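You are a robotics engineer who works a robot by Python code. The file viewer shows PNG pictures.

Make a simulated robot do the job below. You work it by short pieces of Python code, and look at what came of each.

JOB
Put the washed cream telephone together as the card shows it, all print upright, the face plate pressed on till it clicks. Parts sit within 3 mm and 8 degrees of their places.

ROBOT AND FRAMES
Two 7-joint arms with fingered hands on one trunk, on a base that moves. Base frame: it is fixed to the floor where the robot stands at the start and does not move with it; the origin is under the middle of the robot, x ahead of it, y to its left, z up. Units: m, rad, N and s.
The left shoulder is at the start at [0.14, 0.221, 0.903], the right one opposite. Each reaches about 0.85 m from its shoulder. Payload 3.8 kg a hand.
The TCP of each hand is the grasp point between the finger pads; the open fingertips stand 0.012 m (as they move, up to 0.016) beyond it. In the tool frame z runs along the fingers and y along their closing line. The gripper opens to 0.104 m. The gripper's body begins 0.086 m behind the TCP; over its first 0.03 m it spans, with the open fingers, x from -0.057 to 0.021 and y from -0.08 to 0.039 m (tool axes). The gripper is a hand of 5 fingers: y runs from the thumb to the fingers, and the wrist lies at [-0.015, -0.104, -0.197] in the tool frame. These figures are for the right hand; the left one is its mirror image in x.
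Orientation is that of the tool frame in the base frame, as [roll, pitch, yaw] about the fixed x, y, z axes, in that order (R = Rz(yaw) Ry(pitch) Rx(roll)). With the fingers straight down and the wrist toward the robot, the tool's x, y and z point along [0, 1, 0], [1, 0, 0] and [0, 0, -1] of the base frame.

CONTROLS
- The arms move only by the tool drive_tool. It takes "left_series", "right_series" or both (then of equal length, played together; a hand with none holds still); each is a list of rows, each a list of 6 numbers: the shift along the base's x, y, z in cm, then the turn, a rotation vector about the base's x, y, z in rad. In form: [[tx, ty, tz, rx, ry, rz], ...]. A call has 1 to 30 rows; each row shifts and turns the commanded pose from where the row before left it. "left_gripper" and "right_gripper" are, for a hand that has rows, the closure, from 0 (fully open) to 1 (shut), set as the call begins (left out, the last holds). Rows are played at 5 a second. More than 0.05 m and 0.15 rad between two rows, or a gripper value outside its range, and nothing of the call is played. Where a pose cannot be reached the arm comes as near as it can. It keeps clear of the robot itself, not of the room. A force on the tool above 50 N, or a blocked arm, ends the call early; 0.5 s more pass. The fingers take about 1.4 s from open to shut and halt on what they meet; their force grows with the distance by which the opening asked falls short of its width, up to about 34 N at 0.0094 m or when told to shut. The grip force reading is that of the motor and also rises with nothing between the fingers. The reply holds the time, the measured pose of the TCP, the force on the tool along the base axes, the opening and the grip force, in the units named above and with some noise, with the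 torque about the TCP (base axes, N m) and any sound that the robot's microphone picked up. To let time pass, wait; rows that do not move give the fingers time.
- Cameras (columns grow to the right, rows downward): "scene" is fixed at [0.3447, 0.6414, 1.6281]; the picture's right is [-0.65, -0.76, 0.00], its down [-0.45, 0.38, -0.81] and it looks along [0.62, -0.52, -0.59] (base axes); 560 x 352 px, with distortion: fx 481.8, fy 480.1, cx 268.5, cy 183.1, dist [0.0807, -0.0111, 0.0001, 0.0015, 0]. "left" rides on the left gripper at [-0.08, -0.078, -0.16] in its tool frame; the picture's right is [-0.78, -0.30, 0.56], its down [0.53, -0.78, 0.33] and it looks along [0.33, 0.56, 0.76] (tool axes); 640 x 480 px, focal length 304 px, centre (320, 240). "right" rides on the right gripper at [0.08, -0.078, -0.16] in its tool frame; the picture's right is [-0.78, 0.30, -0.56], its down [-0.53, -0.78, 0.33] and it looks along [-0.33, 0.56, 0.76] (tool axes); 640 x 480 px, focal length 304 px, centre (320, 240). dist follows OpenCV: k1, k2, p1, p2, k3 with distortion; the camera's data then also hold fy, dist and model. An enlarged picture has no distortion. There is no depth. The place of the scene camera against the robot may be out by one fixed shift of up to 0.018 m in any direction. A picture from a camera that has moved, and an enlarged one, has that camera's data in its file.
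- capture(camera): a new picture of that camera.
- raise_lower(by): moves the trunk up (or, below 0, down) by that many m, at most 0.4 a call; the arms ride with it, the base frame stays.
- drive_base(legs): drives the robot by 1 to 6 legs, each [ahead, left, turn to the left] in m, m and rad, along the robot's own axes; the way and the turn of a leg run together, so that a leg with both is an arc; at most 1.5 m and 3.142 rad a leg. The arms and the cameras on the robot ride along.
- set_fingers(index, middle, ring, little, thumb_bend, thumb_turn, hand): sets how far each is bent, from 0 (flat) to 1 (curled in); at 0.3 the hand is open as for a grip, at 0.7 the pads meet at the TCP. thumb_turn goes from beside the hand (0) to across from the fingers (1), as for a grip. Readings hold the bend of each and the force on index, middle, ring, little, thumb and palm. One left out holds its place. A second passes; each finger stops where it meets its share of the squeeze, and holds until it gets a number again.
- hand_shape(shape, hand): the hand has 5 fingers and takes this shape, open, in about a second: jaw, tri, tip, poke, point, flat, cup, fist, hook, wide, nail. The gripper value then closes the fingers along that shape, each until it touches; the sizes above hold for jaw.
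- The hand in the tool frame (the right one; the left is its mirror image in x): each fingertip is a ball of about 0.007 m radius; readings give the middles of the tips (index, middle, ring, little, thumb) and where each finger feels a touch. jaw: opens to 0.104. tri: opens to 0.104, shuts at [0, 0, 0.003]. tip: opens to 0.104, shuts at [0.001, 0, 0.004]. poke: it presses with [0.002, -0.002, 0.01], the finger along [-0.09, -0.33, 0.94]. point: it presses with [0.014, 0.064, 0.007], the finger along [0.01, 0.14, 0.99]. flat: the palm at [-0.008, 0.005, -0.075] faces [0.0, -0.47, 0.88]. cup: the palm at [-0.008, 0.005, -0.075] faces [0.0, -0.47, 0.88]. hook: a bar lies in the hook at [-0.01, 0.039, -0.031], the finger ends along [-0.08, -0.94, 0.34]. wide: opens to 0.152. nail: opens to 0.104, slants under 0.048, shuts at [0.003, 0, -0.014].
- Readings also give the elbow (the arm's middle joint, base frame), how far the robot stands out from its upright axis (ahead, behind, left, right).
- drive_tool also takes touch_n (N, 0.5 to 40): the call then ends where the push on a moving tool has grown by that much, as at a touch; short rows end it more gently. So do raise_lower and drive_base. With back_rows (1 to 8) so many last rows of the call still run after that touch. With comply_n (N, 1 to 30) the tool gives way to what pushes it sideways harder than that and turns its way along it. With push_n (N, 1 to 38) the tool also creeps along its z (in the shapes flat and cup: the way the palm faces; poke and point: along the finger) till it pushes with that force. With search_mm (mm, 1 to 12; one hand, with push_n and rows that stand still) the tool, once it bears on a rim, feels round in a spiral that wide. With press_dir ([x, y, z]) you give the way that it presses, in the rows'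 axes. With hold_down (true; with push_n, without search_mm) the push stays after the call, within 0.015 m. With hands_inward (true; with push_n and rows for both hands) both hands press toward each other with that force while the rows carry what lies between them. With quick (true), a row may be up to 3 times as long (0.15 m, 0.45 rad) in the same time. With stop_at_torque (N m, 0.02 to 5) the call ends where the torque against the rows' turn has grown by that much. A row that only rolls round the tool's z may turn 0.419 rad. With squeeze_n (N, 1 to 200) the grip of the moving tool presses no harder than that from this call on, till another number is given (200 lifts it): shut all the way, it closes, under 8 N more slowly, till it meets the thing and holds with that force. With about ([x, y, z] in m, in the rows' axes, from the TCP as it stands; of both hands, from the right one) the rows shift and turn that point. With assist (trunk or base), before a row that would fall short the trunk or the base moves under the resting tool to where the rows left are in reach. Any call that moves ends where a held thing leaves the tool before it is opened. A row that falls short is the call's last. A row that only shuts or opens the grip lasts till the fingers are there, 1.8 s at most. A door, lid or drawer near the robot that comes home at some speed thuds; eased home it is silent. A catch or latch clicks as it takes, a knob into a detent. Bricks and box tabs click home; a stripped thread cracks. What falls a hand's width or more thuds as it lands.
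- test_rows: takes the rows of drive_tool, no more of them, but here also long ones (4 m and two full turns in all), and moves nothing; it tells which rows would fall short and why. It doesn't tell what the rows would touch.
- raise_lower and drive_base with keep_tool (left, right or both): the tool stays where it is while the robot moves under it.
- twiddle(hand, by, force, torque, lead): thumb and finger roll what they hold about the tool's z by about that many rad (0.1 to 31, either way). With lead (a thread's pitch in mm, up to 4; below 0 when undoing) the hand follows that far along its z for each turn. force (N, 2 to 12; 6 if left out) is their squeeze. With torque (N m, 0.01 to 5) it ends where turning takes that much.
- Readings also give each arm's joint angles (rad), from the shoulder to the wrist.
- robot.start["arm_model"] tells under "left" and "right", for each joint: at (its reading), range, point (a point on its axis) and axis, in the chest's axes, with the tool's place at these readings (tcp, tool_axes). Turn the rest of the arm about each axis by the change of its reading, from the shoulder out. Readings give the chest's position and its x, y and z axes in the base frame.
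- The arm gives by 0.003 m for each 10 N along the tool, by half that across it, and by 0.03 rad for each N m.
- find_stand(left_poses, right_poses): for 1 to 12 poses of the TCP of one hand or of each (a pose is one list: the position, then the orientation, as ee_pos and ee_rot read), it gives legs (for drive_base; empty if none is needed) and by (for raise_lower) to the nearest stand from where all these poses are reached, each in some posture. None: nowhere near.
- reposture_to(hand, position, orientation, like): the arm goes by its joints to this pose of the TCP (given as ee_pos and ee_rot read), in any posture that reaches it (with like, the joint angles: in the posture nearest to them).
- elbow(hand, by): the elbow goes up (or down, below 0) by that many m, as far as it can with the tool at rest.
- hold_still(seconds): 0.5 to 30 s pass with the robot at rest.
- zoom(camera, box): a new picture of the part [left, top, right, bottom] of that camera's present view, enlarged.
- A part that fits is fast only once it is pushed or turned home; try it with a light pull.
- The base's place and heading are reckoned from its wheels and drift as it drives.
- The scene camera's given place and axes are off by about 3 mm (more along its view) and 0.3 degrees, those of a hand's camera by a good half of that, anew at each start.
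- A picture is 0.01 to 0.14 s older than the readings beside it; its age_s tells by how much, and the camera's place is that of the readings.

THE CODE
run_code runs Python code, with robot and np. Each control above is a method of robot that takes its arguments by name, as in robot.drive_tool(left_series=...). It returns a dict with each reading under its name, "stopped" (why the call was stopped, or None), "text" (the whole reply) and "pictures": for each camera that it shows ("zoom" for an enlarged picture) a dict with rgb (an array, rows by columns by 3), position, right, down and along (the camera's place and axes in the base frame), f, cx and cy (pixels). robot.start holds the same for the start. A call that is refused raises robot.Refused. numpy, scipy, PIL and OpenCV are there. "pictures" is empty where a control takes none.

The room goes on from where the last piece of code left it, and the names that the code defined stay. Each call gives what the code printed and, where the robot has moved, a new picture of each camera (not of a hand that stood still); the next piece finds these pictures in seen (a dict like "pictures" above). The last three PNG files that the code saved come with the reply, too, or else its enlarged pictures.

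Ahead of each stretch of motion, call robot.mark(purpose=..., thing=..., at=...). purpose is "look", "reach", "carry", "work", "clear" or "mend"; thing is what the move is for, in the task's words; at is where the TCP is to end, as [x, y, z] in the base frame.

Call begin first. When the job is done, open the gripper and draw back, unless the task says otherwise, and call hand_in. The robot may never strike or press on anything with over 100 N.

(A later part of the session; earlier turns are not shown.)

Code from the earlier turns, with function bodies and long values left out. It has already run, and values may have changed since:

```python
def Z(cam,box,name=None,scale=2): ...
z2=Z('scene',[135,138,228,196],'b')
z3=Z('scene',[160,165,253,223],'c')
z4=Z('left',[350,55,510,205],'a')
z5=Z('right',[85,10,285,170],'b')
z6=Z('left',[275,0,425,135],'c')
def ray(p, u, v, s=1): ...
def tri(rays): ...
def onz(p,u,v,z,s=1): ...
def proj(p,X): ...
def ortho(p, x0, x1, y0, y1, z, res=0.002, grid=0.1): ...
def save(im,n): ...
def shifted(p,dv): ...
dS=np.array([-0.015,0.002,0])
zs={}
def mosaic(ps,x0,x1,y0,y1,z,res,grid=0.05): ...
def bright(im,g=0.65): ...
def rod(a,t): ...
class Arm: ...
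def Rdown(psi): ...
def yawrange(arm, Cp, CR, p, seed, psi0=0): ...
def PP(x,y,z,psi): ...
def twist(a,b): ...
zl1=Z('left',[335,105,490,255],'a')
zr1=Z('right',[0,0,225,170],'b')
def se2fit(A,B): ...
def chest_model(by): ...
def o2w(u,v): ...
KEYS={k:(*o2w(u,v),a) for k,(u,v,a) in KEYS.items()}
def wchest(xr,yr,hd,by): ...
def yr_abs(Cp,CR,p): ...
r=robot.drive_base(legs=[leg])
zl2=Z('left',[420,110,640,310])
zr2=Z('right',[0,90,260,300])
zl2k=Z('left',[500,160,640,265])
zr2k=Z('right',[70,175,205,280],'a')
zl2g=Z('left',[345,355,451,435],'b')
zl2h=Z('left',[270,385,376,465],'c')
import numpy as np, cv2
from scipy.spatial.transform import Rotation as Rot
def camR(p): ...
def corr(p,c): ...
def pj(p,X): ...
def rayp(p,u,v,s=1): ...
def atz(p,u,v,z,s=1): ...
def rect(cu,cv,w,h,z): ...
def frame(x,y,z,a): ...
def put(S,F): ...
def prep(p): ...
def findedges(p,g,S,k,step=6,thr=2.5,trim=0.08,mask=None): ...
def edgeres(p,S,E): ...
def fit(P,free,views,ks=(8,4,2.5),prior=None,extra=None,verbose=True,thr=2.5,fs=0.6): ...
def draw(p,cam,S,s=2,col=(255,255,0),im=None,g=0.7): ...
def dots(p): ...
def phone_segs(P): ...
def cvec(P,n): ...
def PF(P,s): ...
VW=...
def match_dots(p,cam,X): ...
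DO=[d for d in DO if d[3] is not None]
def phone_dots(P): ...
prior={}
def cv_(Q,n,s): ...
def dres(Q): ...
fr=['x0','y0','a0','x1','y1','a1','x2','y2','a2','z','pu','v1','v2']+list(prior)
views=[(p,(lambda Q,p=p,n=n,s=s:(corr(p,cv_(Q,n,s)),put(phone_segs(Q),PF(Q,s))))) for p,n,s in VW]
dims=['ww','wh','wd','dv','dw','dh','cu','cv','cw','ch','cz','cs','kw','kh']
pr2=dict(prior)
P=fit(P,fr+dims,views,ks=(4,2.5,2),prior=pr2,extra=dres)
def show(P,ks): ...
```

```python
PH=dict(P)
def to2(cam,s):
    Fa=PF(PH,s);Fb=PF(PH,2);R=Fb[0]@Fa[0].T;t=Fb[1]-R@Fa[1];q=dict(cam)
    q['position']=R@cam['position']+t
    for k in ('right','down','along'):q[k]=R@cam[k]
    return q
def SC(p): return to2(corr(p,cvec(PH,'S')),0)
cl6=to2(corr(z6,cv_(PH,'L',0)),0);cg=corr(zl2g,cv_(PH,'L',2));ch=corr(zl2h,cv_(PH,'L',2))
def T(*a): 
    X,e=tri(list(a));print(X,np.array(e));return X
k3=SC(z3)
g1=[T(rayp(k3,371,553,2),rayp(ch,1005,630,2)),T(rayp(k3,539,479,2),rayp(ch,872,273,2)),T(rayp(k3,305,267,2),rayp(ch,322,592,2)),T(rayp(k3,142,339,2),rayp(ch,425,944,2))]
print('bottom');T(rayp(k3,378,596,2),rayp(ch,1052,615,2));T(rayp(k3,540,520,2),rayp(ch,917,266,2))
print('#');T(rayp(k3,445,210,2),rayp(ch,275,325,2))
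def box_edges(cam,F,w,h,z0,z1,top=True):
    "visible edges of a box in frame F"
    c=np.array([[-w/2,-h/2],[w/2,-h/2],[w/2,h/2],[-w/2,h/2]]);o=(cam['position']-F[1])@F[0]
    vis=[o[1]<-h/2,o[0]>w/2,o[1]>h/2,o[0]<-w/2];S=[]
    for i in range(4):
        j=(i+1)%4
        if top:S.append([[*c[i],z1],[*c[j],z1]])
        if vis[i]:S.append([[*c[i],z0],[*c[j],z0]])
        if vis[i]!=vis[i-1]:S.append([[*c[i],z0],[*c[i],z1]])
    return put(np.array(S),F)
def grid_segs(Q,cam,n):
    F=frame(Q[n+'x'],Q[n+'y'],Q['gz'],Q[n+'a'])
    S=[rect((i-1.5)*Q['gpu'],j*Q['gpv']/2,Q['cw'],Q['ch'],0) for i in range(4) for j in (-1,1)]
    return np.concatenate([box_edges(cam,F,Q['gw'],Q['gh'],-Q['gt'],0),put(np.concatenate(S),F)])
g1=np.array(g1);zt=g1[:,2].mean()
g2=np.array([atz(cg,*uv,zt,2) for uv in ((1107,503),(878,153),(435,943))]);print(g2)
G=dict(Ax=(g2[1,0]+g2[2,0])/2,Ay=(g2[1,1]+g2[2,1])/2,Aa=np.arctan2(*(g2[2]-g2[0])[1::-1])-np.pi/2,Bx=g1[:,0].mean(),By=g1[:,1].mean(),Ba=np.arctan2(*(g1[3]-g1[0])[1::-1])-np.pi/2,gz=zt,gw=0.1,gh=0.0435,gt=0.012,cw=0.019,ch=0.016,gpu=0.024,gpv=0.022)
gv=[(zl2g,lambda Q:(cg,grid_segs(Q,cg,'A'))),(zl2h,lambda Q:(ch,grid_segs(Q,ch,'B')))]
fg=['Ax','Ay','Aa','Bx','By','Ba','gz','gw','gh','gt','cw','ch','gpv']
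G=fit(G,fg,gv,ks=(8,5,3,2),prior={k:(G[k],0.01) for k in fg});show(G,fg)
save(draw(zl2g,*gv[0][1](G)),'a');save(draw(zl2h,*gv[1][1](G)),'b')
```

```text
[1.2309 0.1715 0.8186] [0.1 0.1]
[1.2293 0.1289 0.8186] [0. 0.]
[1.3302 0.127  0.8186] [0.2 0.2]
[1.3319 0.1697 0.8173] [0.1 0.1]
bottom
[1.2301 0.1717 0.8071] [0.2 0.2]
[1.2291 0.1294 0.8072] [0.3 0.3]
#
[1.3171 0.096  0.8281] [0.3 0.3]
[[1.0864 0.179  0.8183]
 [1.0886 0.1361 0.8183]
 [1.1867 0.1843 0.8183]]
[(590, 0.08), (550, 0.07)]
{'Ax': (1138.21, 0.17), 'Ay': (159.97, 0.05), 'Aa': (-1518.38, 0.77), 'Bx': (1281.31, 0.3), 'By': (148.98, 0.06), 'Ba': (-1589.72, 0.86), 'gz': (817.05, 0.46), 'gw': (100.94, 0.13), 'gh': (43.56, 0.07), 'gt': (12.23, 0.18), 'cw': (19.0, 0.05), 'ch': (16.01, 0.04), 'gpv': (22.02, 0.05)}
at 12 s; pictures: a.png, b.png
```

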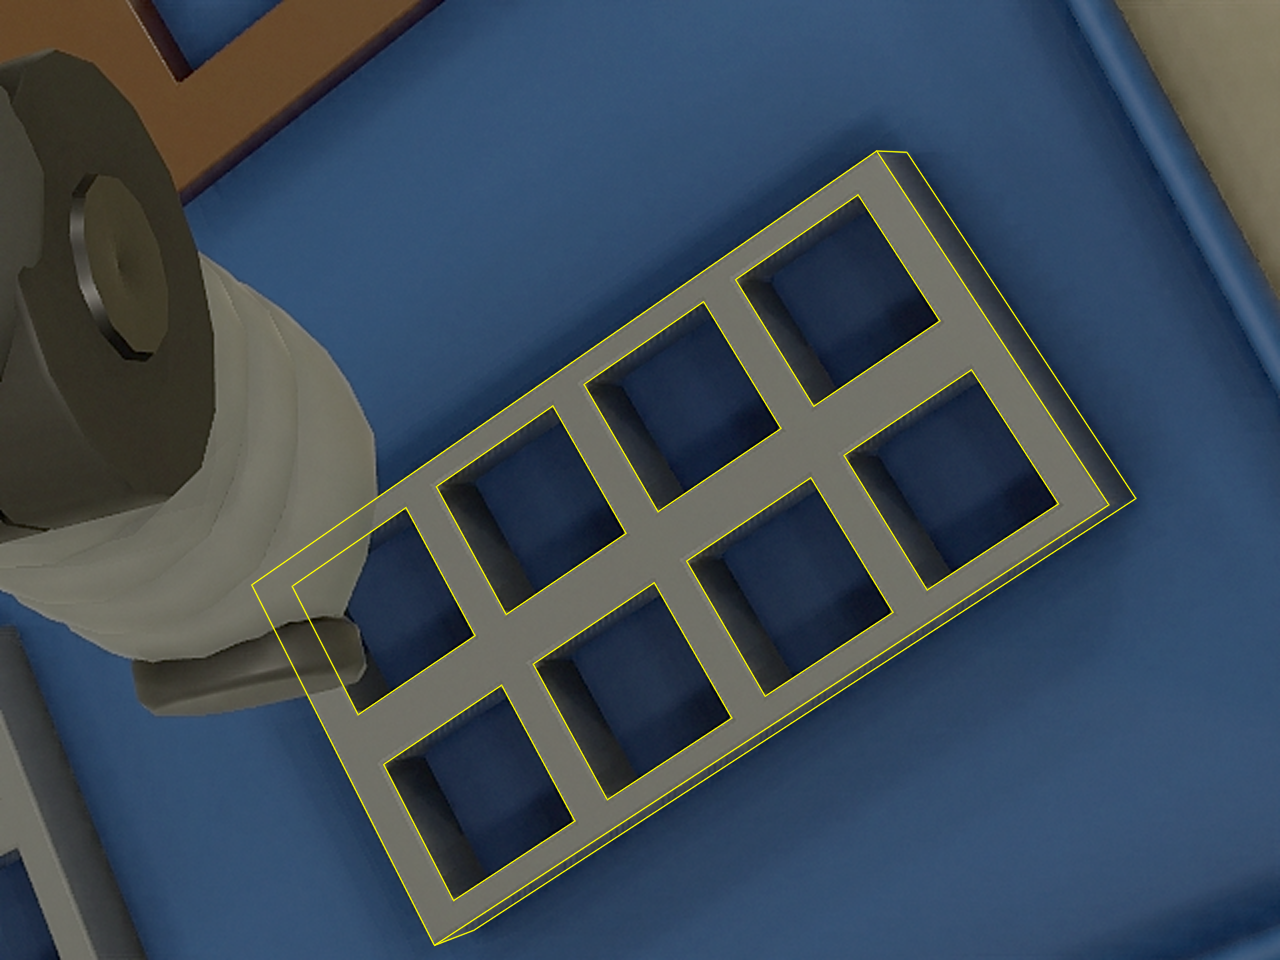

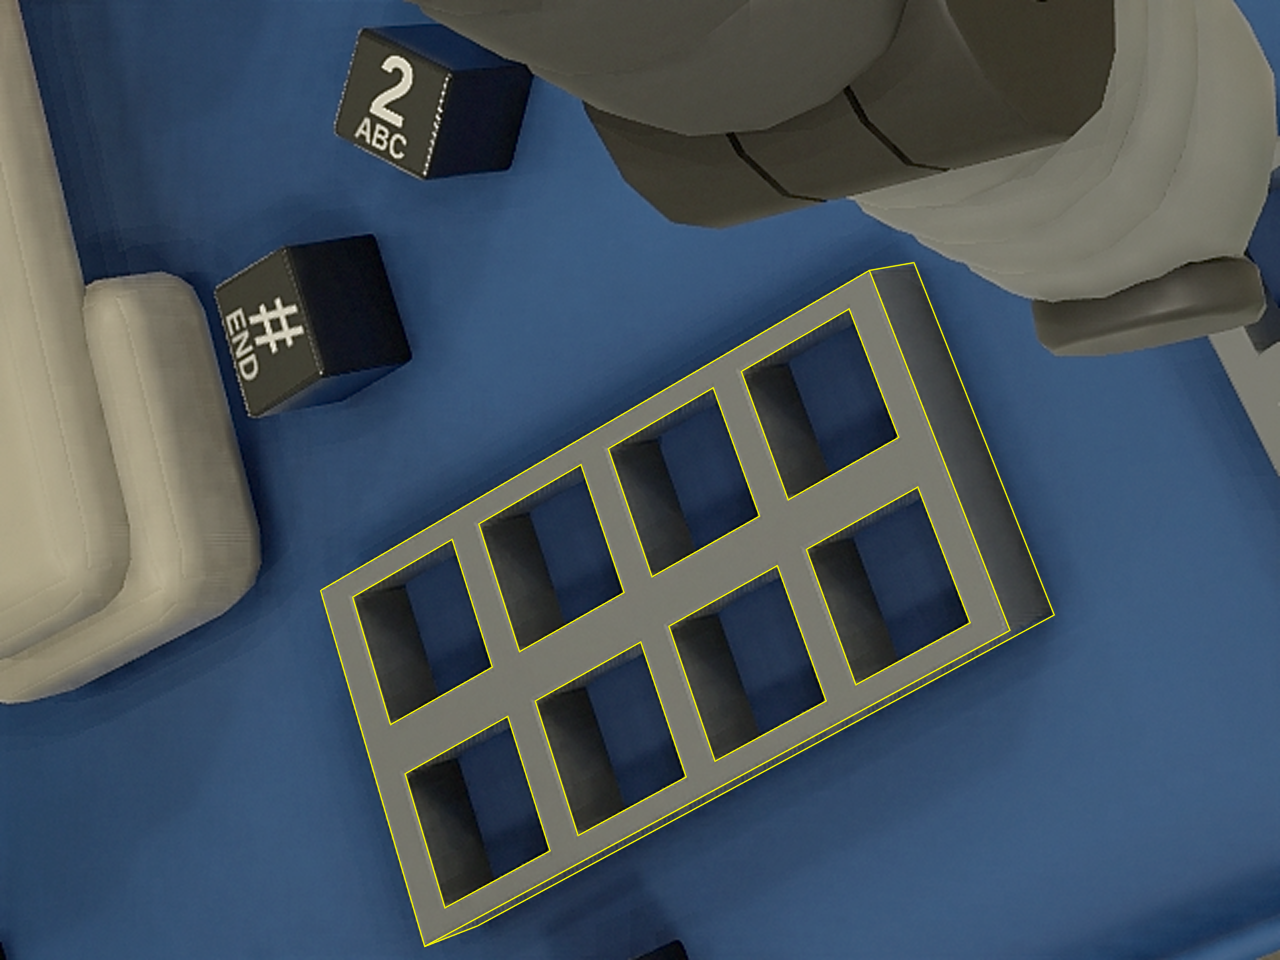

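```python
zk={}
for n,box in dict(a=[200,345,306,425],b=[200,400,306,480],c=[255,400,361,480],d=[305,265,425,375]).items(): zk[n]=Z('left',box)
save(cv2.resize(bright(zk['a']['rgb']),None,fx=2,fy=2,interpolation=cv2.INTER_CUBIC),'a')
KZ=0.828
K={}
for k,(x,y,a) in KEYS.items():
    o=np.array(zs['k1']['position'])+dS;d=np.array([x,y,0.838])-o
    pp=dict(zs['k1']);uv=pj(shifted(pp,dS),np.array([x,y,0.838]))[0]
    X=atz(SC(zs['k1']),*uv,KZ);K[k+'x'],K[k+'y'],K[k+'a']=X[0],X[1],np.radians(a)+PH['a2']-PH['a0']
K.update(kz=KZ,kw=0.018,kh=0.015,kt=0.022)
def key_segs(Q,cam,names=None,toponly=()):
    return np.concatenate([box_edges(cam,frame(Q[k+'x'],Q[k+'y'],Q['kz'],Q[k+'a']),Q['kw'],Q['kh'],-Q['kt'],0) for k in (names or KEYS)])
sv=[(zs[n],(lambda Q,c=SC(zs[n]):(c,key_segs(Q,c)))) for n in ('k1','k2','k3')]
for k in KEYS:
    vv=[(zs[n],(lambda Q,c=SC(zs[n]),k=k:(c,key_segs(Q,c,[k])))) for n in ('k1','k2','k3')]
    f_=[k+'x',k+'y',k+'a']
    K=fit(K,f_,vv,ks=(4,3,2),prior={n:(K[n],0.003 if n[-1]!='a' else 0.15) for n in f_},verbose=False)
    print(k,round(K[k+'x'],4),round(K[k+'y'],4),round(np.degrees(K[k+'a']),1),K['_info'])
save(draw(zs['k1'],*sv[0][1](K)),'b')
c_=corr(zk['a'],cv_(PH,'L',2));save(draw(zk['a'],c_,key_segs(K,c_)),'c')
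```

```text
9 1.4876 0.1569 -159.5 [(36, 0.32), (0, None), (7, 0.07)]
* 1.4695 0.0642 157.8 [(35, 0.32), (31, 0.43), (0, None)]
1 1.4732 -0.0064 -134.1 [(33, 0.33), (31, 0.24), (0, None)]
REDIAL 1.4702 -0.0423 24.1 [(31, 0.69), (30, 0.61), (0, None)]
0 1.4569 -0.0728 160.7 [(34, 0.54), (34, 0.58), (0, None)]
6 1.436 0.0578 11.1 [(34, 1.09), (33, 0.91), (5, 1.9)]
MUTE 1.4108 0.0263 14.4 [(24, 0.32), (24, 0.34), (0, None)]
FLASH 1.435 -0.0112 -94.9 [(31, 0.49), (28, 0.4), (0, None)]
4 1.4052 -0.0504 25.9 [(11, 0.17), (21, 0.47), (0, None)]
3 1.366 0.1803 -42.4 [(29, 0.39), (0, None), (34, 0.73)]
8 1.3085 0.1906 87.7 [(0, None), (0, None), (33, 0.82)]
# 1.3193 0.096 170.1 [(35, 0.48), (25, 0.55), (35, 0.38)]
2 1.2857 0.0797 -132.7 [(28, 0.23), (12, 0.34), (32, 0.34)]
PAUSE 1.3127 0.0334 -101.7 [(39, 0.41), (39, 0.28), (39, 0.37)]
7 1.3125 -0.0008 93.8 [(2, 0.19), (34, 1.03), (34, 0.94)]
5 1.2838 -0.0368 -45.7 [(0, None), (36, 0.31), (17, 0.26)]
at 12 s; pictures: a.png, b.png, c.png
```

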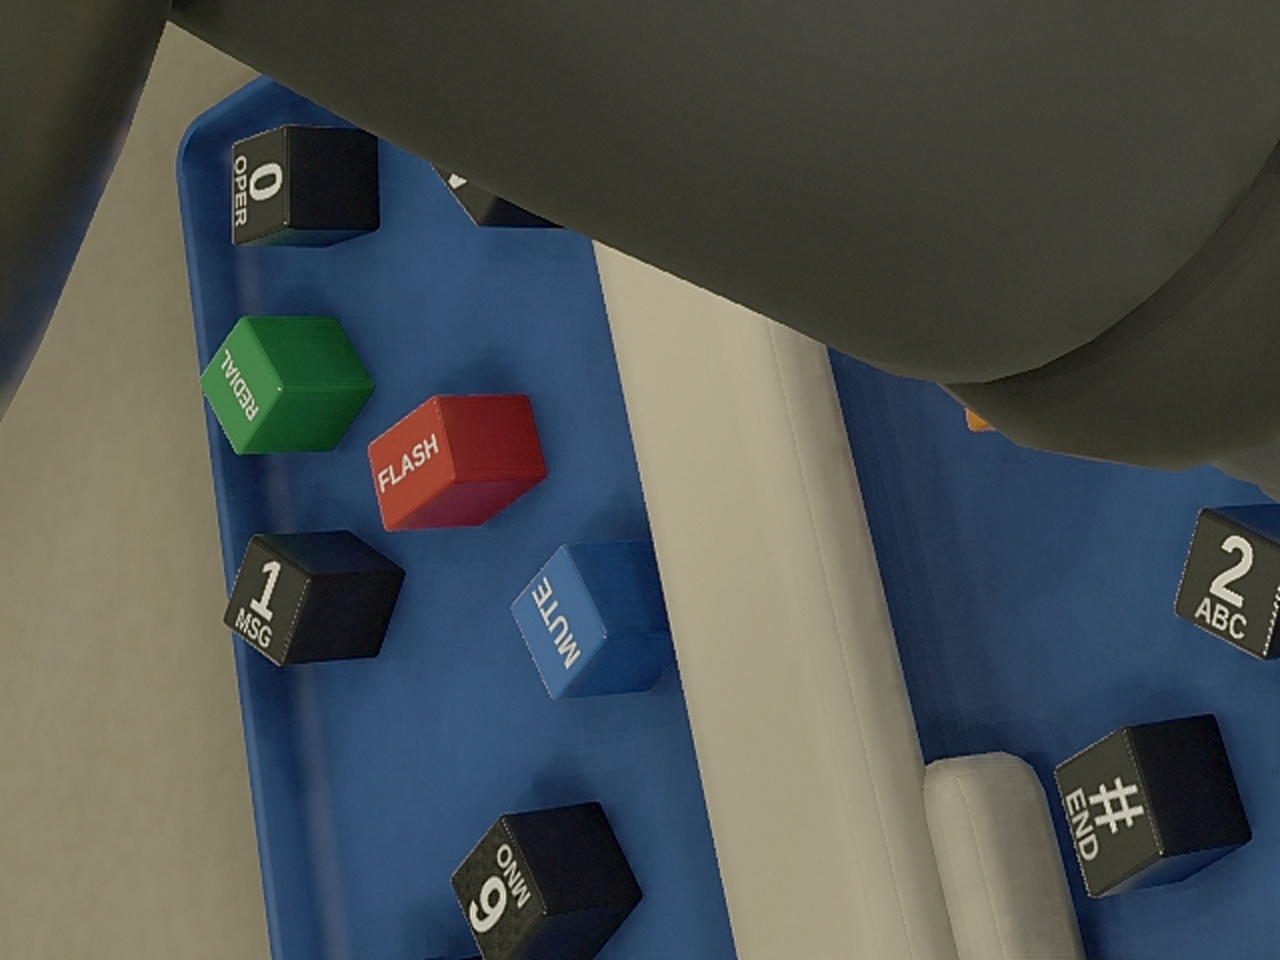

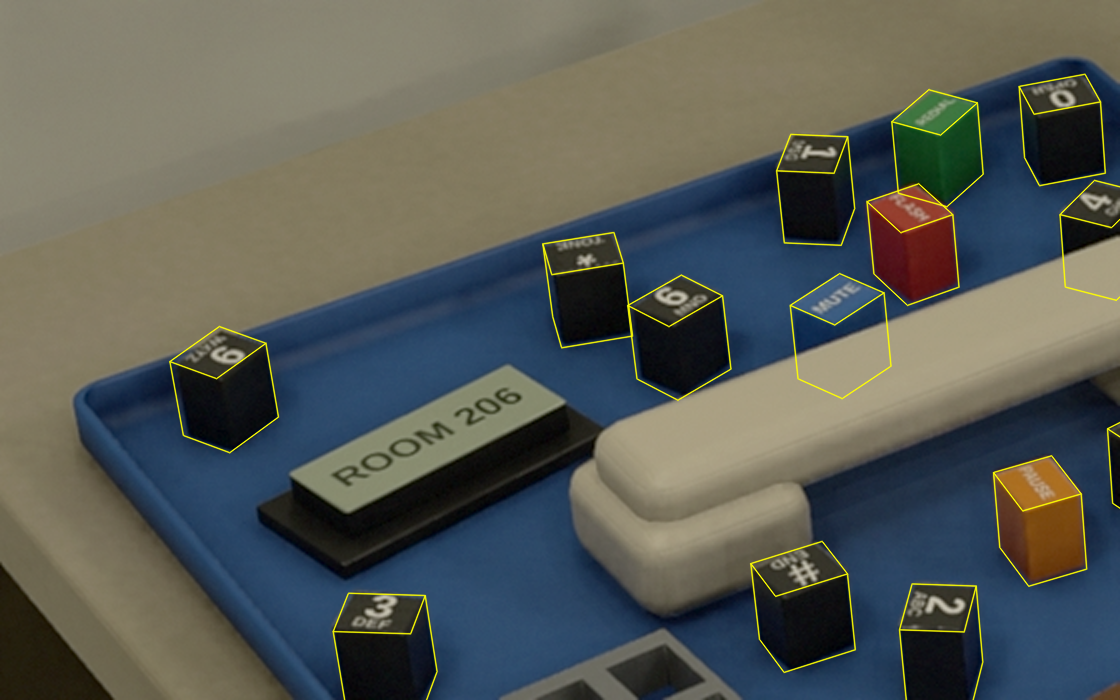

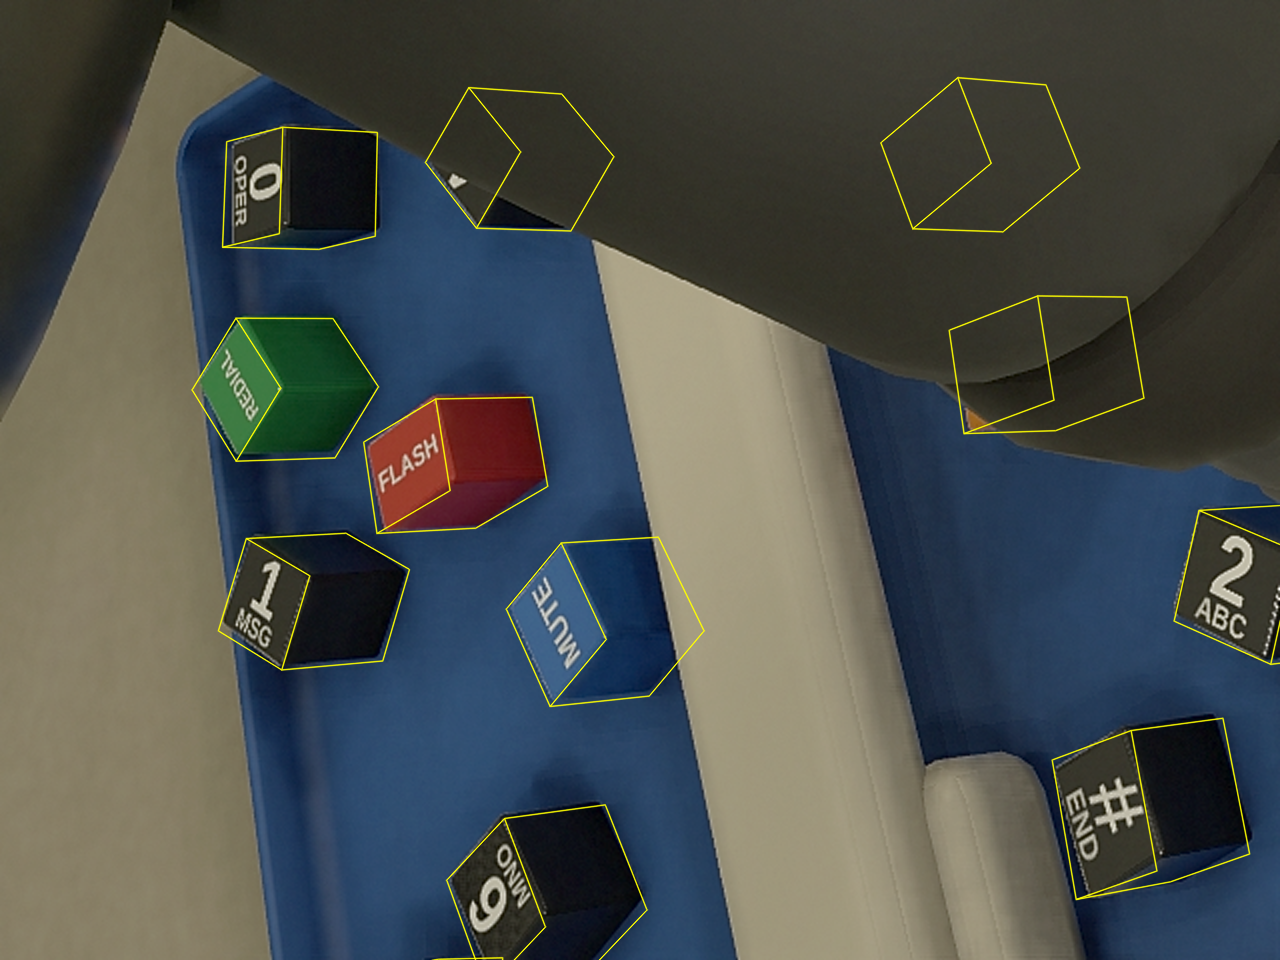

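```python
cL2=lambda p:corr(p,cv_(PH,'L',2))
for i in range(6):K['e%d'%i]=0.0
vis={'a':['0','REDIAL','FLASH','1','MUTE','6','#'],'b':['6','*','1','MUTE','9'],'c':['#','2','8','3']}
vv=[(zs[n],(lambda Q,c=SC(zs[n]):(c,key_segs(Q,c)))) for n in ('k1','k2','k3','k4')]
vv+=[(zk[n],(lambda Q,n=n:(lambda c:(c,key_segs(Q,c,vis[n])))(corr(cL2(zk[n]),cvec(Q,'e'))))) for n in 'abc']
fk=[k+s for k in KEYS for s in 'xya']+['kz','kw','kh','kt']+['e%d'%i for i in range(6)]
pr={n:(K[n],0.003 if n[-1]!='a' else 0.15) for n in fk};pr.update({'e%d'%i:(0,0.0005) for i in range(6)})
K=fit(K,fk,vv,ks=(4,3,2),prior=pr)
show(K,fk[-10:])
for k in KEYS:print(k,round(K[k+'x'],4),round(K[k+'y'],4),round(np.degrees(K[k+'a']),1),round(K['_sd'][k+'a']*0.057,1))
save(draw(zk['b'],*vv[5][1](K)),'a');save(draw(zk['c'],*vv[6][1](K)),'b');save(draw(zs['k3'],*vv[2][1](K)),'c')
```

```text
[(378, 0.3), (364, 0.34), (237, 0.29), (111, 0.19), (358, 0.39), (134, 0.3), (158, 0.27)]
{'kz': (827.65, 0.4), 'kw': (17.29, 0.07), 'kh': (14.39, 0.08), 'kt': (21.04, 0.09), 'e0': (-0.12, 0.32), 'e1': (0.09, 0.32), 'e2': (-0.26, 0.39), 'e3': (-0.22, 0.41), 'e4': (-0.42, 0.4), 'e5': (-0.12, 0.43)}
9 1.4866 0.1567 -157.8 3.0
* 1.4696 0.0641 160.2 0.9
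1 1.4736 -0.0067 -137.6 1.0
REDIAL 1.4701 -0.0425 21.1 1.5
0 1.4564 -0.0724 164.3 1.3
6 1.4361 0.0571 15.7 1.0
MUTE 1.4114 0.0262 14.5 1.7
FLASH 1.435 -0.0113 -89.9 1.1
4 1.406 -0.0502 26.7 2.9
3 1.3666 0.18 -48.9 1.4
8 1.3093 0.1904 91.6 0.8
# 1.3191 0.0962 179.2 0.7
2 1.2862 0.0794 -135.7 1.0
PAUSE 1.3129 0.0333 -98.4 1.1
7 1.3124 -0.0003 95.2 1.8
5 1.2842 -0.0371 -50.0 1.5
at 12 s; pictures: a.png, b.png, c.png
```

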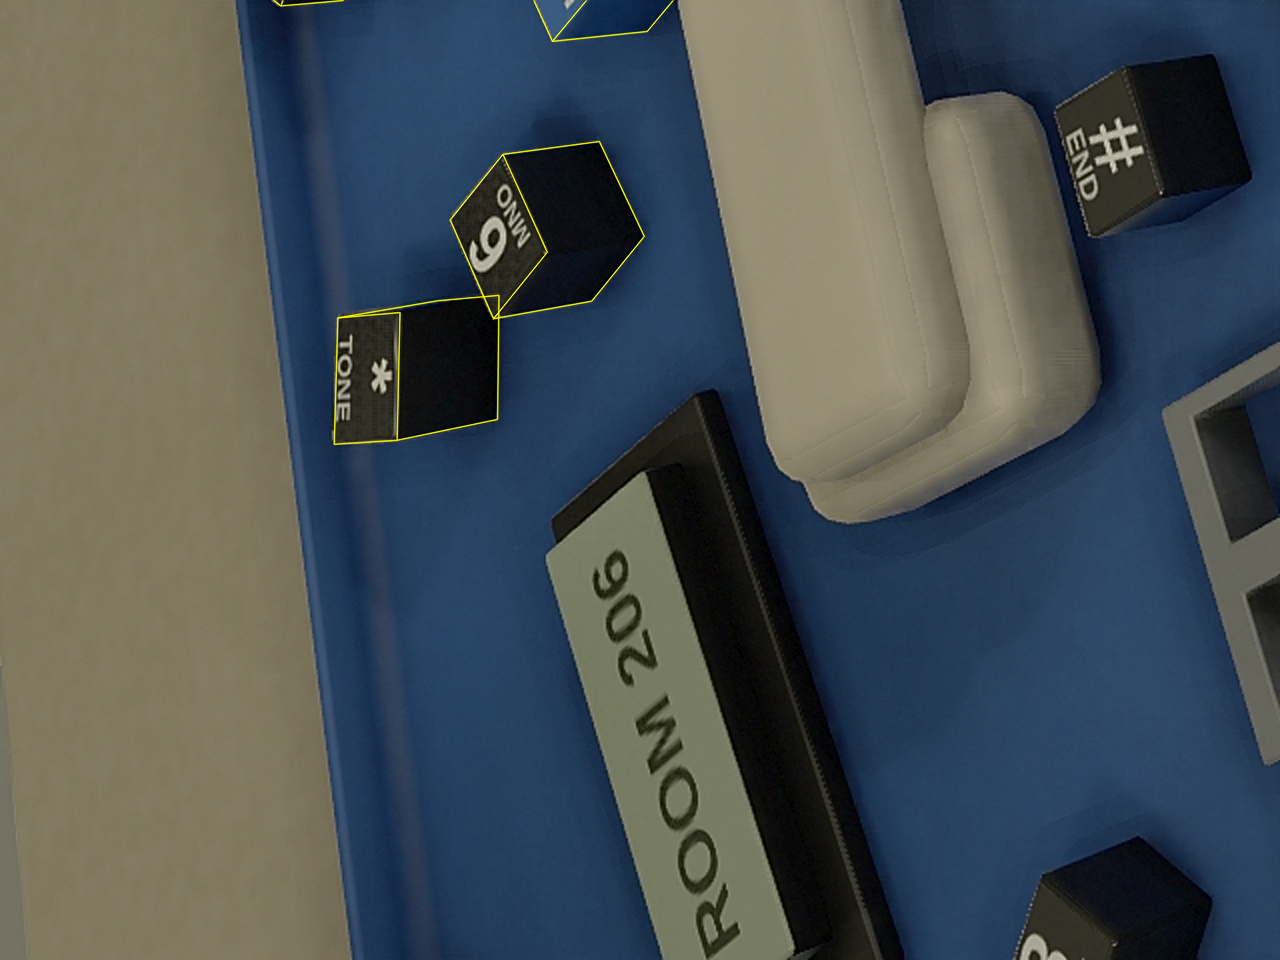

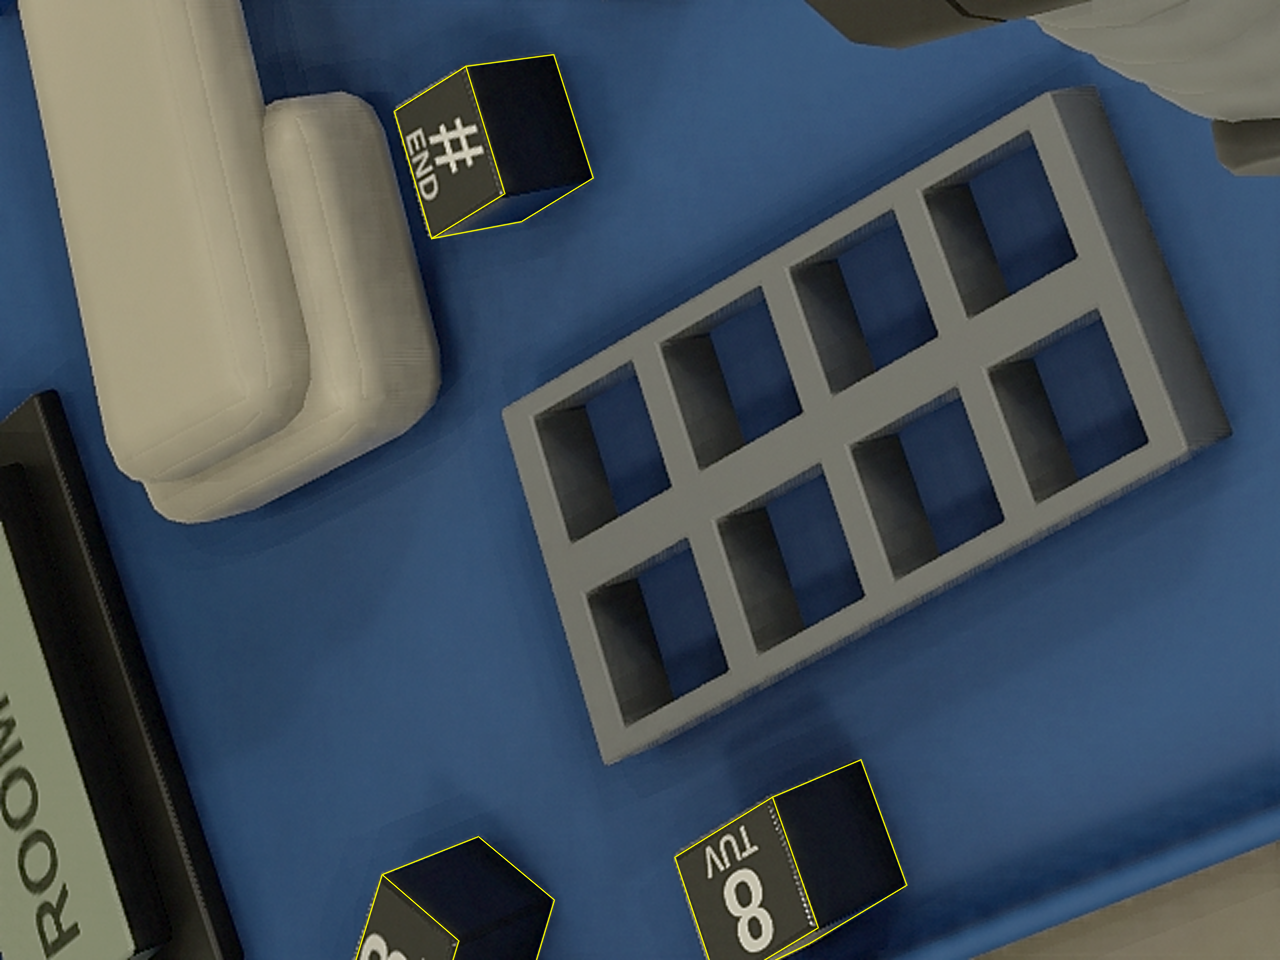

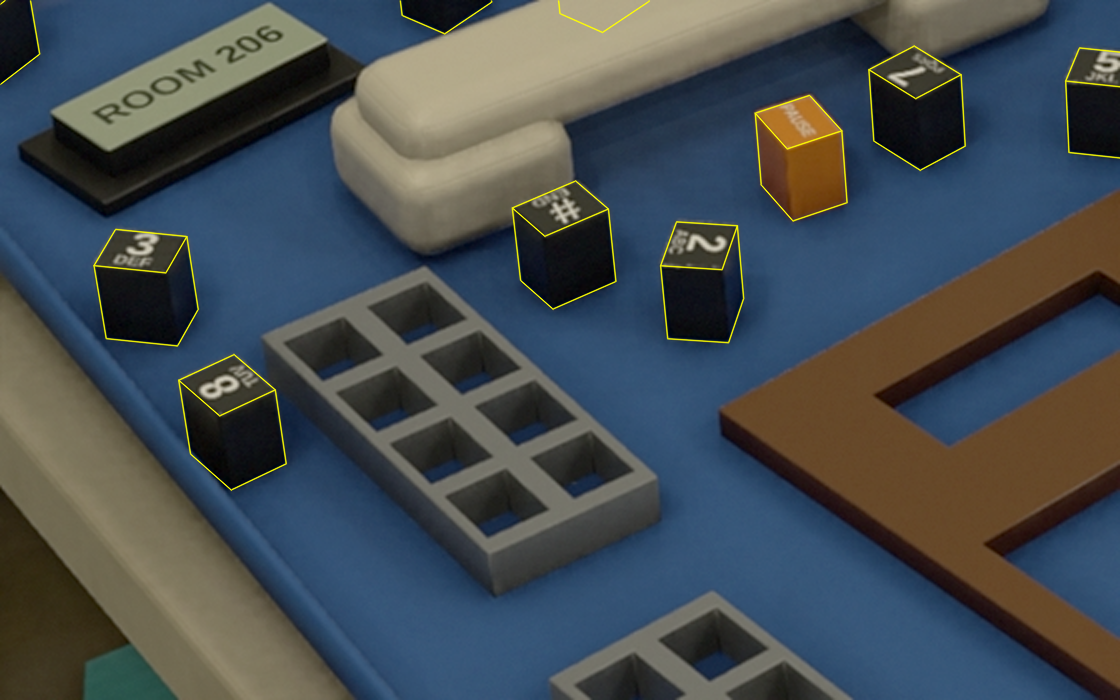

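```python
k2_=SC(z2)
dt=np.array([atz(k2_,*uv,0.8195,2) for uv in ((230,438),(449,328),(507,368),(288,476))]);print(dt)
T(rayp(k2_,507,368,2),rayp(cL2(zk['b']),644,472,2));T(rayp(k2_,449,328,2),rayp(cL2(zk['b']),546,553,2))
D=dict(x=dt[:,0].mean(),y=dt[:,1].mean(),a=np.arctan2(*(dt[0]-dt[1])[1::-1])-np.pi/2,z=0.8195,w=0.066,h=0.025,t=0.009,W=0.080,H=0.036,T=0.004)
def disp_segs(Q,cam):
    F=frame(Q['x'],Q['y'],Q['z'],Q['a'])
    return np.concatenate([box_edges(cam,F,Q['w'],Q['h'],-Q['t'],0),box_edges(cam,F,Q['W'],Q['H'],-Q['t']-Q['T'],-Q['t'])])
cLe=lambda p:corr(cL2(p),cvec(K,'e'))
dv_=[(z2,lambda Q:(k2_,disp_segs(Q,k2_))),(zk['b'],lambda Q,c=cLe(zk['b']):(c,disp_segs(Q,c))),(zs['k1'],lambda Q,c=SC(zs['k1']):(c,disp_segs(Q,c)))]
D=fit(D,list(D),dv_,ks=(6,4,3,2),prior={k:(D[k],0.003 if k!='a' else .1) for k in D});show(D,[k for k in D if k[0]!='_'])
save(draw(z2,*dv_[0][1](D)),'a')
# plate
pl=np.array([atz(cl6,*uv,0.8135,2) for uv in ((482,451),(738,192),(987,383),(678,668))]);print(pl)
kw_=np.array([atz(cl6,*uv,0.8135,2) for uv in ((582,514),(812,293),(936,391),(685,624))]);dw_=np.array([atz(cl6,*uv,0.8135,2) for uv in ((557,415),(702,273),(732,298),(585,442))])
aa=np.arctan2(*(pl[0]-pl[3])[1::-1]);Fp=frame(*kw_.mean(0),aa)
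for A_ in (pl,kw_,dw_):print((((A_-Fp[1])@Fp[0])*1000).round(1).tolist())
PL=dict(x=Fp[1][0],y=Fp[1][1],a=aa,z=0.8135,t=0.006,W=0.125,H=0.184,cv=0.032,kw=0.103,kh=0.0905,dw=0.068,dh=0.027,dv=0.0897)
def plate_segs(Q,cam):
    F=frame(Q['x'],Q['y'],Q['z'],Q['a']);F2=(F[0],F[1]+F[0]@np.array([0,Q['cv'],0]))
    return np.concatenate([box_edges(cam,F2,Q['W'],Q['H'],-Q['t'],0),put(np.concatenate([rect(0,0,Q['kw'],Q['kh'],0),rect(0,Q['dv'],Q['dw'],Q['dh'],0)]),F)])
pv=[(zk['d'],lambda Q,c=cLe(zk['d']):(c,plate_segs(Q,c))),(z6,lambda Q:(cl6,plate_segs(Q,cl6)))]+[(zs[n],lambda Q,c=SC(zs[n]):(c,plate_segs(Q,c))) for n in ('k4','k6','k5')]
PL=fit(PL,list(PL),pv,ks=(8,5,3,2),prior={k:(PL[k],0.003 if k!='a' else .1) for k in PL});show(PL,[k for k in PL if k[0]!='_'])
save(draw(zk['d'],*pv[0][1](PL)),'b');save(draw(zs['k4'],*pv[2][1](PL)),'c')
```

```text
[[1.4409 0.1638 0.8195]
 [1.4489 0.0988 0.8195]
 [1.4245 0.0968 0.8195]
 [1.4178 0.1609 0.8195]]
[1.4255 0.0963 0.8187] [0. 0.]
[1.4479 0.0989 0.8198] [0.5 0.5]
[(168, 0.33), (223, 0.17), (173, 0.39)]
{'x': (1432.61, 0.34), 'y': (130.07, 0.16), 'a': (115.21, 2.55), 'z': (820.23, 0.32), 'w': (65.02, 0.31), 'h': (23.88, 0.14), 't': (9.84, 0.12), 'W': (79.01, 0.24), 'H': (34.13, 0.25), 'T': (4.37, 0.14)}
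[[ 1.2463  0.1011  0.8135]
 [ 1.259  -0.0233  0.8135]
 [ 1.0757 -0.0392  0.8135]
 [ 1.0652  0.0857  0.8135]]
[[-62.6, 122.2, 0.0], [62.5, 124.3, 0.0], [62.7, -59.8, 0.0], [-62.6, -59.6, 0.0]]
[[-51.8, 44.9, 0.0], [51.6, 44.3, 0.0], [51.8, -44.7, 0.0], [-51.6, -44.5, 0.0]]
[[-34.6, 103.2, 0.0], [34.1, 102.5, 0.0], [34.2, 77.0, 0.0], [-34.2, 77.0, 0.0]]
[(343, 0.13), (295, 0.27), (400, 0.14), (350, 0.15), (166, 0.12)]
{'x': (1129.86, 0.09), 'y': (28.2, 0.06), 'a': (85.83, 0.74), 'z': (813.54, 0.09), 't': (7.03, 0.11), 'W': (125.52, 0.1), 'H': (183.5, 0.18), 'cv': (31.97, 0.11), 'kw': (103.27, 0.12), 'kh': (90.36, 0.12), 'dw': (68.63, 0.32), 'dh': (26.66, 0.21), 'dv': (89.78, 0.12)}
at 12 s; pictures: a.png, b.png, c.png
```

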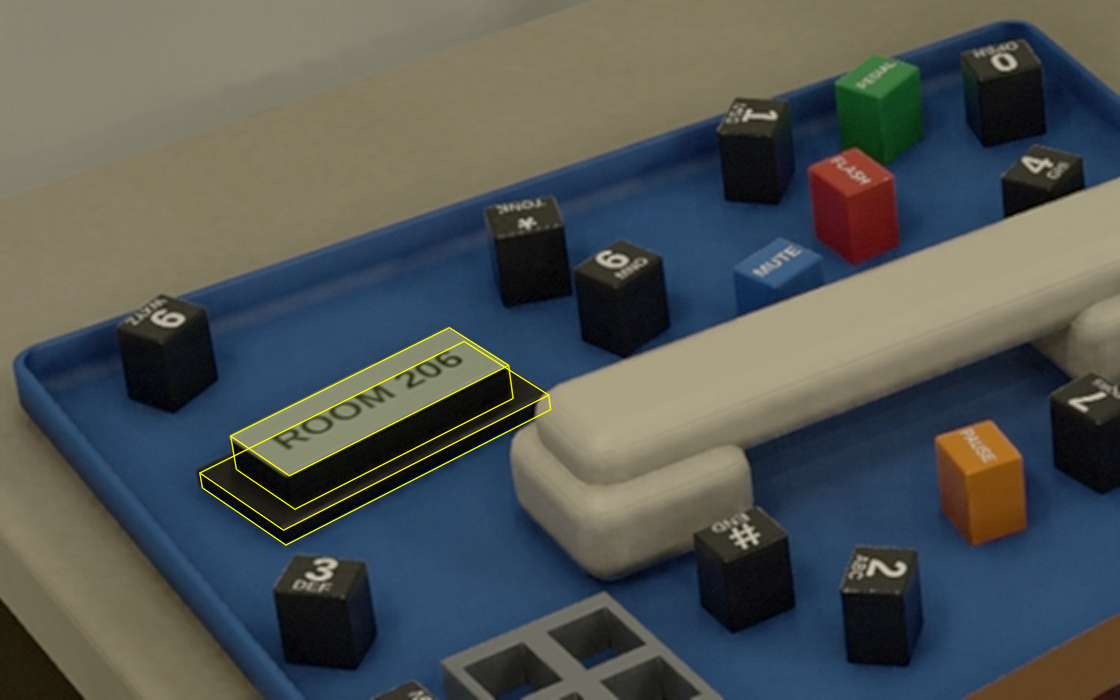

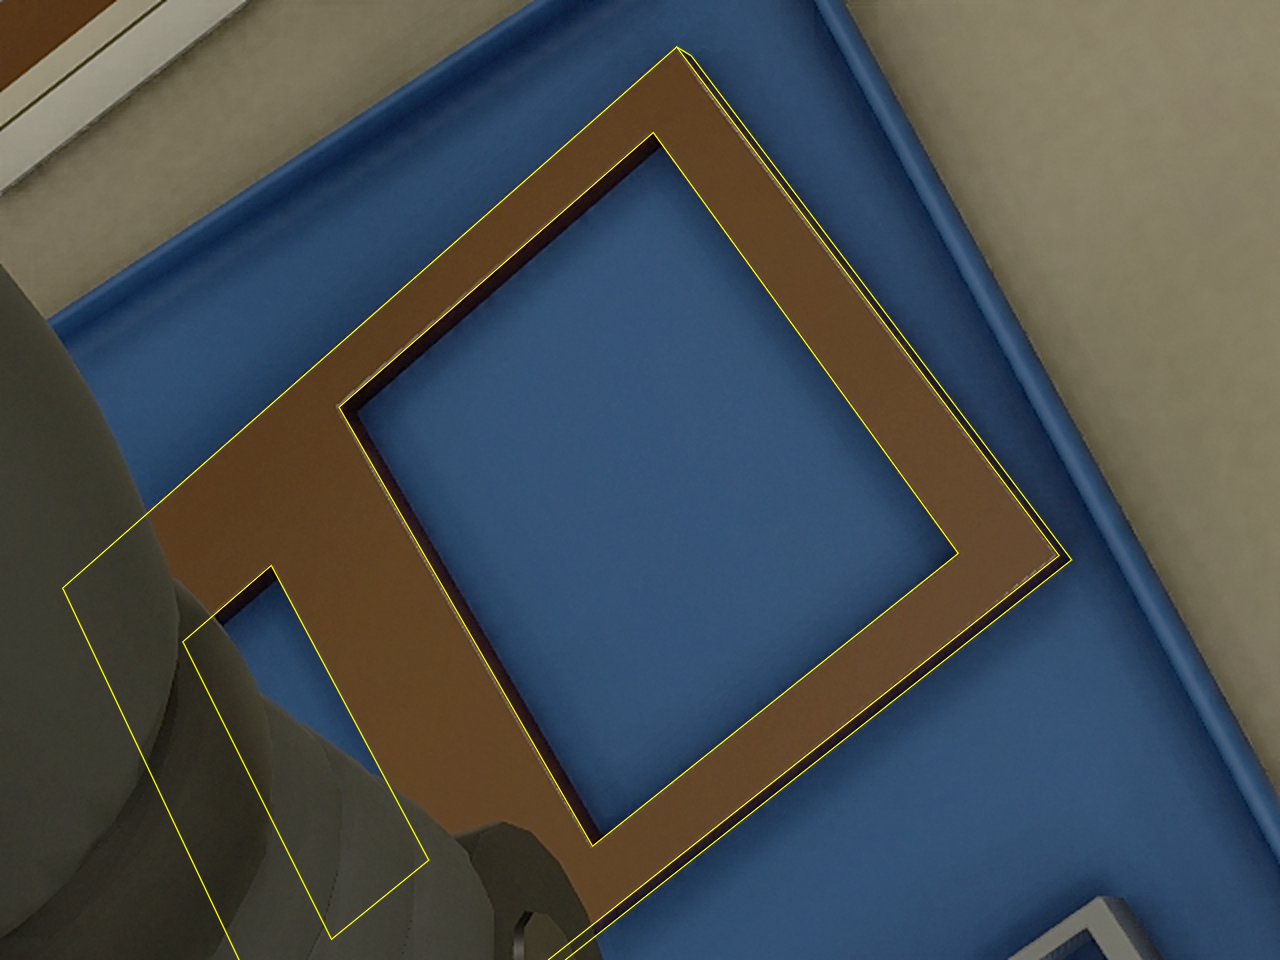

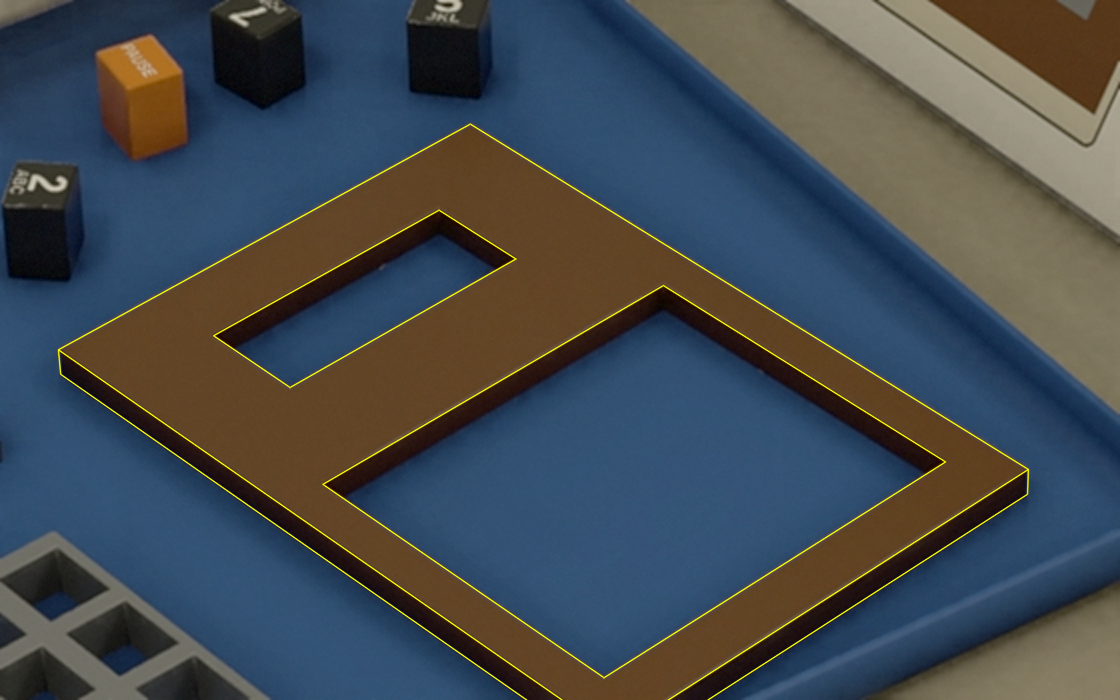

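```python
mlib=r'''
def Rof(r,h): return Rot.from_euler('xyz',r[h+'_ee_rot']).as_matrix()
def psi_of(R): return np.degrees(np.arctan2(R[1,1],R[0,1]))
def Rd(psi): return Rdown(np.radians(psi))
ST={}
def upd(r):
    if 'left_ee_pos' in r: ST.update({k:v for k,v in r.items() if k!='pictures'})
    return r
def here(h): return np.array(ST[h+'_ee_pos']),Rof(ST,h)
def curve(pts,rad=0.04):
    pts=[np.array(p,float) for p in pts];out=[pts[0]]
    for i in range(1,len(pts)-1):
        a,b,c=pts[i-1:i+2];la=np.linalg.norm(a-b);lc=np.linalg.norm(c-b)
        ra=min(rad,la*(0.6 if i==1 else 0.5));rc=min(rad*2,lc*0.5)
        if i==len(pts)-2: rc=min(rad,lc*0.6);ra=min(rad*2,la*0.5) if i>1 else ra
        p0=b+(a-b)/max(la,1e-9)*ra;p2=b+(c-b)/max(lc,1e-9)*rc
        for t in np.linspace(0,1,15):out.append((1-t)**2*p0+2*t*(1-t)*b+t*t*p2)
    out.append(pts[-1]);out=np.array(out)
    s=np.r_[0,np.cumsum(np.linalg.norm(np.diff(out,axis=0),axis=1))]
    return out,s
def rows_for(p0,R0,pts,R1=None,dpsi=None,n=None,vmax=0.042,wmax=0.135,span=(0,1),rad=0.04,nmin=2):
    "smooth rows through pts; dpsi (deg) says which way round the yaw goes"
    C,s=curve([p0]+list(pts),rad);Ln=s[-1]
    R1=R0 if R1 is None else R1
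    if dpsi is None: dpsi=(psi_of(R1)-psi_of(R0)+180)%360-180
    Rz=lambda a:Rot.from_euler('z',a,degrees=True).as_matrix()
    rest=Rot.from_matrix(R0.T@Rz(-dpsi)@R1).as_rotvec()
    def ease(t,a=0.25):
        t=np.clip(t,0,1);v=1/(1-a)
        return np.where(t<a,v*t*t/(2*a),np.where(t>1-a,1-v*(1-t)**2/(2*a),v*(t-a/2)))
    for m in ([n] if n else range(nmin,61)):
        t=np.linspace(0,1,m+1);u=ease(t)
        X=np.stack([np.interp(u*Ln,s,C[:,i]) for i in range(3)],1)
        w=ease((t-span[0])/(span[1]-span[0]),0.15)
        Rs=[Rz(dpsi*a)@R0@Rot.from_rotvec(rest*a).as_matrix() for a in w]
        rows=np.array([np.r_[(X[i+1]-X[i])*100,Rot.from_matrix(Rs[i+1]@Rs[i].T).as_rotvec()] for i in range(m)])
        if np.linalg.norm(rows[:,:3],axis=1).max()<=vmax*100 and np.linalg.norm(rows[:,3:],axis=1).max()<=wmax:break
    return rows.tolist()
def brief(r,h='left'):
    R=Rof(r,h)
    print('t',r['time'],'stop',r['stopped'],'pos',r[h+'_ee_pos'],'psi %.1f'%psi_of(R),'tilt',np.degrees(R[:2,2]).round(2),'F',r[h+'_wrist_force'],'w',r[h+'_gripper_width'],'grip',r[h+'_grip_force'])
    print('  q',r[h+'_joint angles'],'elbow',r[h+'_elbow'],'chest',r['chest position'])
    for k,v in r.items():
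        if k not in robot.start and k!='pictures':print('  ',k,':',v)
def tips(r,h='left'): print('  tips',r[h+'_fingertips'],'bend',r[h+'_bend'],'ff',r[h+'_finger forces'])
'''
open('mlib.py','w').write(mlib);exec(mlib)
upd(r)
GB=np.array([G['Bx'],G['By'],0.8182]);aB=np.degrees(G['Ba'])
robot.mark(purpose='reach',thing='first key grid',at=[GB[0],GB[1],0.82])
r=upd(robot.hand_shape(shape='tri',hand='left'));tips(r)
pl_,Rl_=here('left');pr_,Rr_=here('right')
rl=rows_for(pl_,Rl_,[[GB[0],GB[1],0.93],[GB[0],GB[1],0.87]],Rd(aB),n=14)
rr=rows_for(pr_,Rr_,[[0.525,0.08,0.92]],Rd(-27),n=14)
print(np.abs(np.array(rl)).max(0),np.abs(np.array(rr)).max(0))
print(robot.test_rows(left_series=rl,right_series=rr)['text'])
```

```text
tips [[-0.0088, 0.0585, 0.0018], [0.0087, 0.0593, 0.004], [0.0246, -0.0075, -0.0508], [0.0363, -0.0082, -0.0555], [-0.0005, -0.0588, 0.0015]] bend [0.31, 0.3, 0.92, 0.92, 0.3, 0.97] ff [0.0, 0.1, 0.0, 0.0, 0.0, 0.0]
[2.8095 0.2502 2.9796 0.0001 0.0001 0.0075] [1.5    0.9324 1.6657 0.0001 0.0002 0.1016]
right hand would fall short: row 7, 8, 9, 10, 11, 12, 13, 14 (row 7: joint 7 at its end (1 is at the shoulder); short by 0.01 m and 0.052 rad; another posture of the arm reaches the last pose; with assist the robot looks for a place from which the rows are in reach)
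left fingertips at the last pose, as now bent (base frame): [[1.271, 0.091, 0.868], [1.289, 0.09, 0.867], [1.307, 0.155, 0.922], [1.319, 0.157, 0.926], [1.283, 0.208, 0.869]]
right fingertips at the last pose, as now bent (base frame): [[0.58, 0.058, 0.917], [0.573, 0.043, 0.916], [0.566, 0.028, 0.92], [0.557, 0.015, 0.939], [0.473, 0.106, 0.918]]
at 13 s; pictures: scene
```

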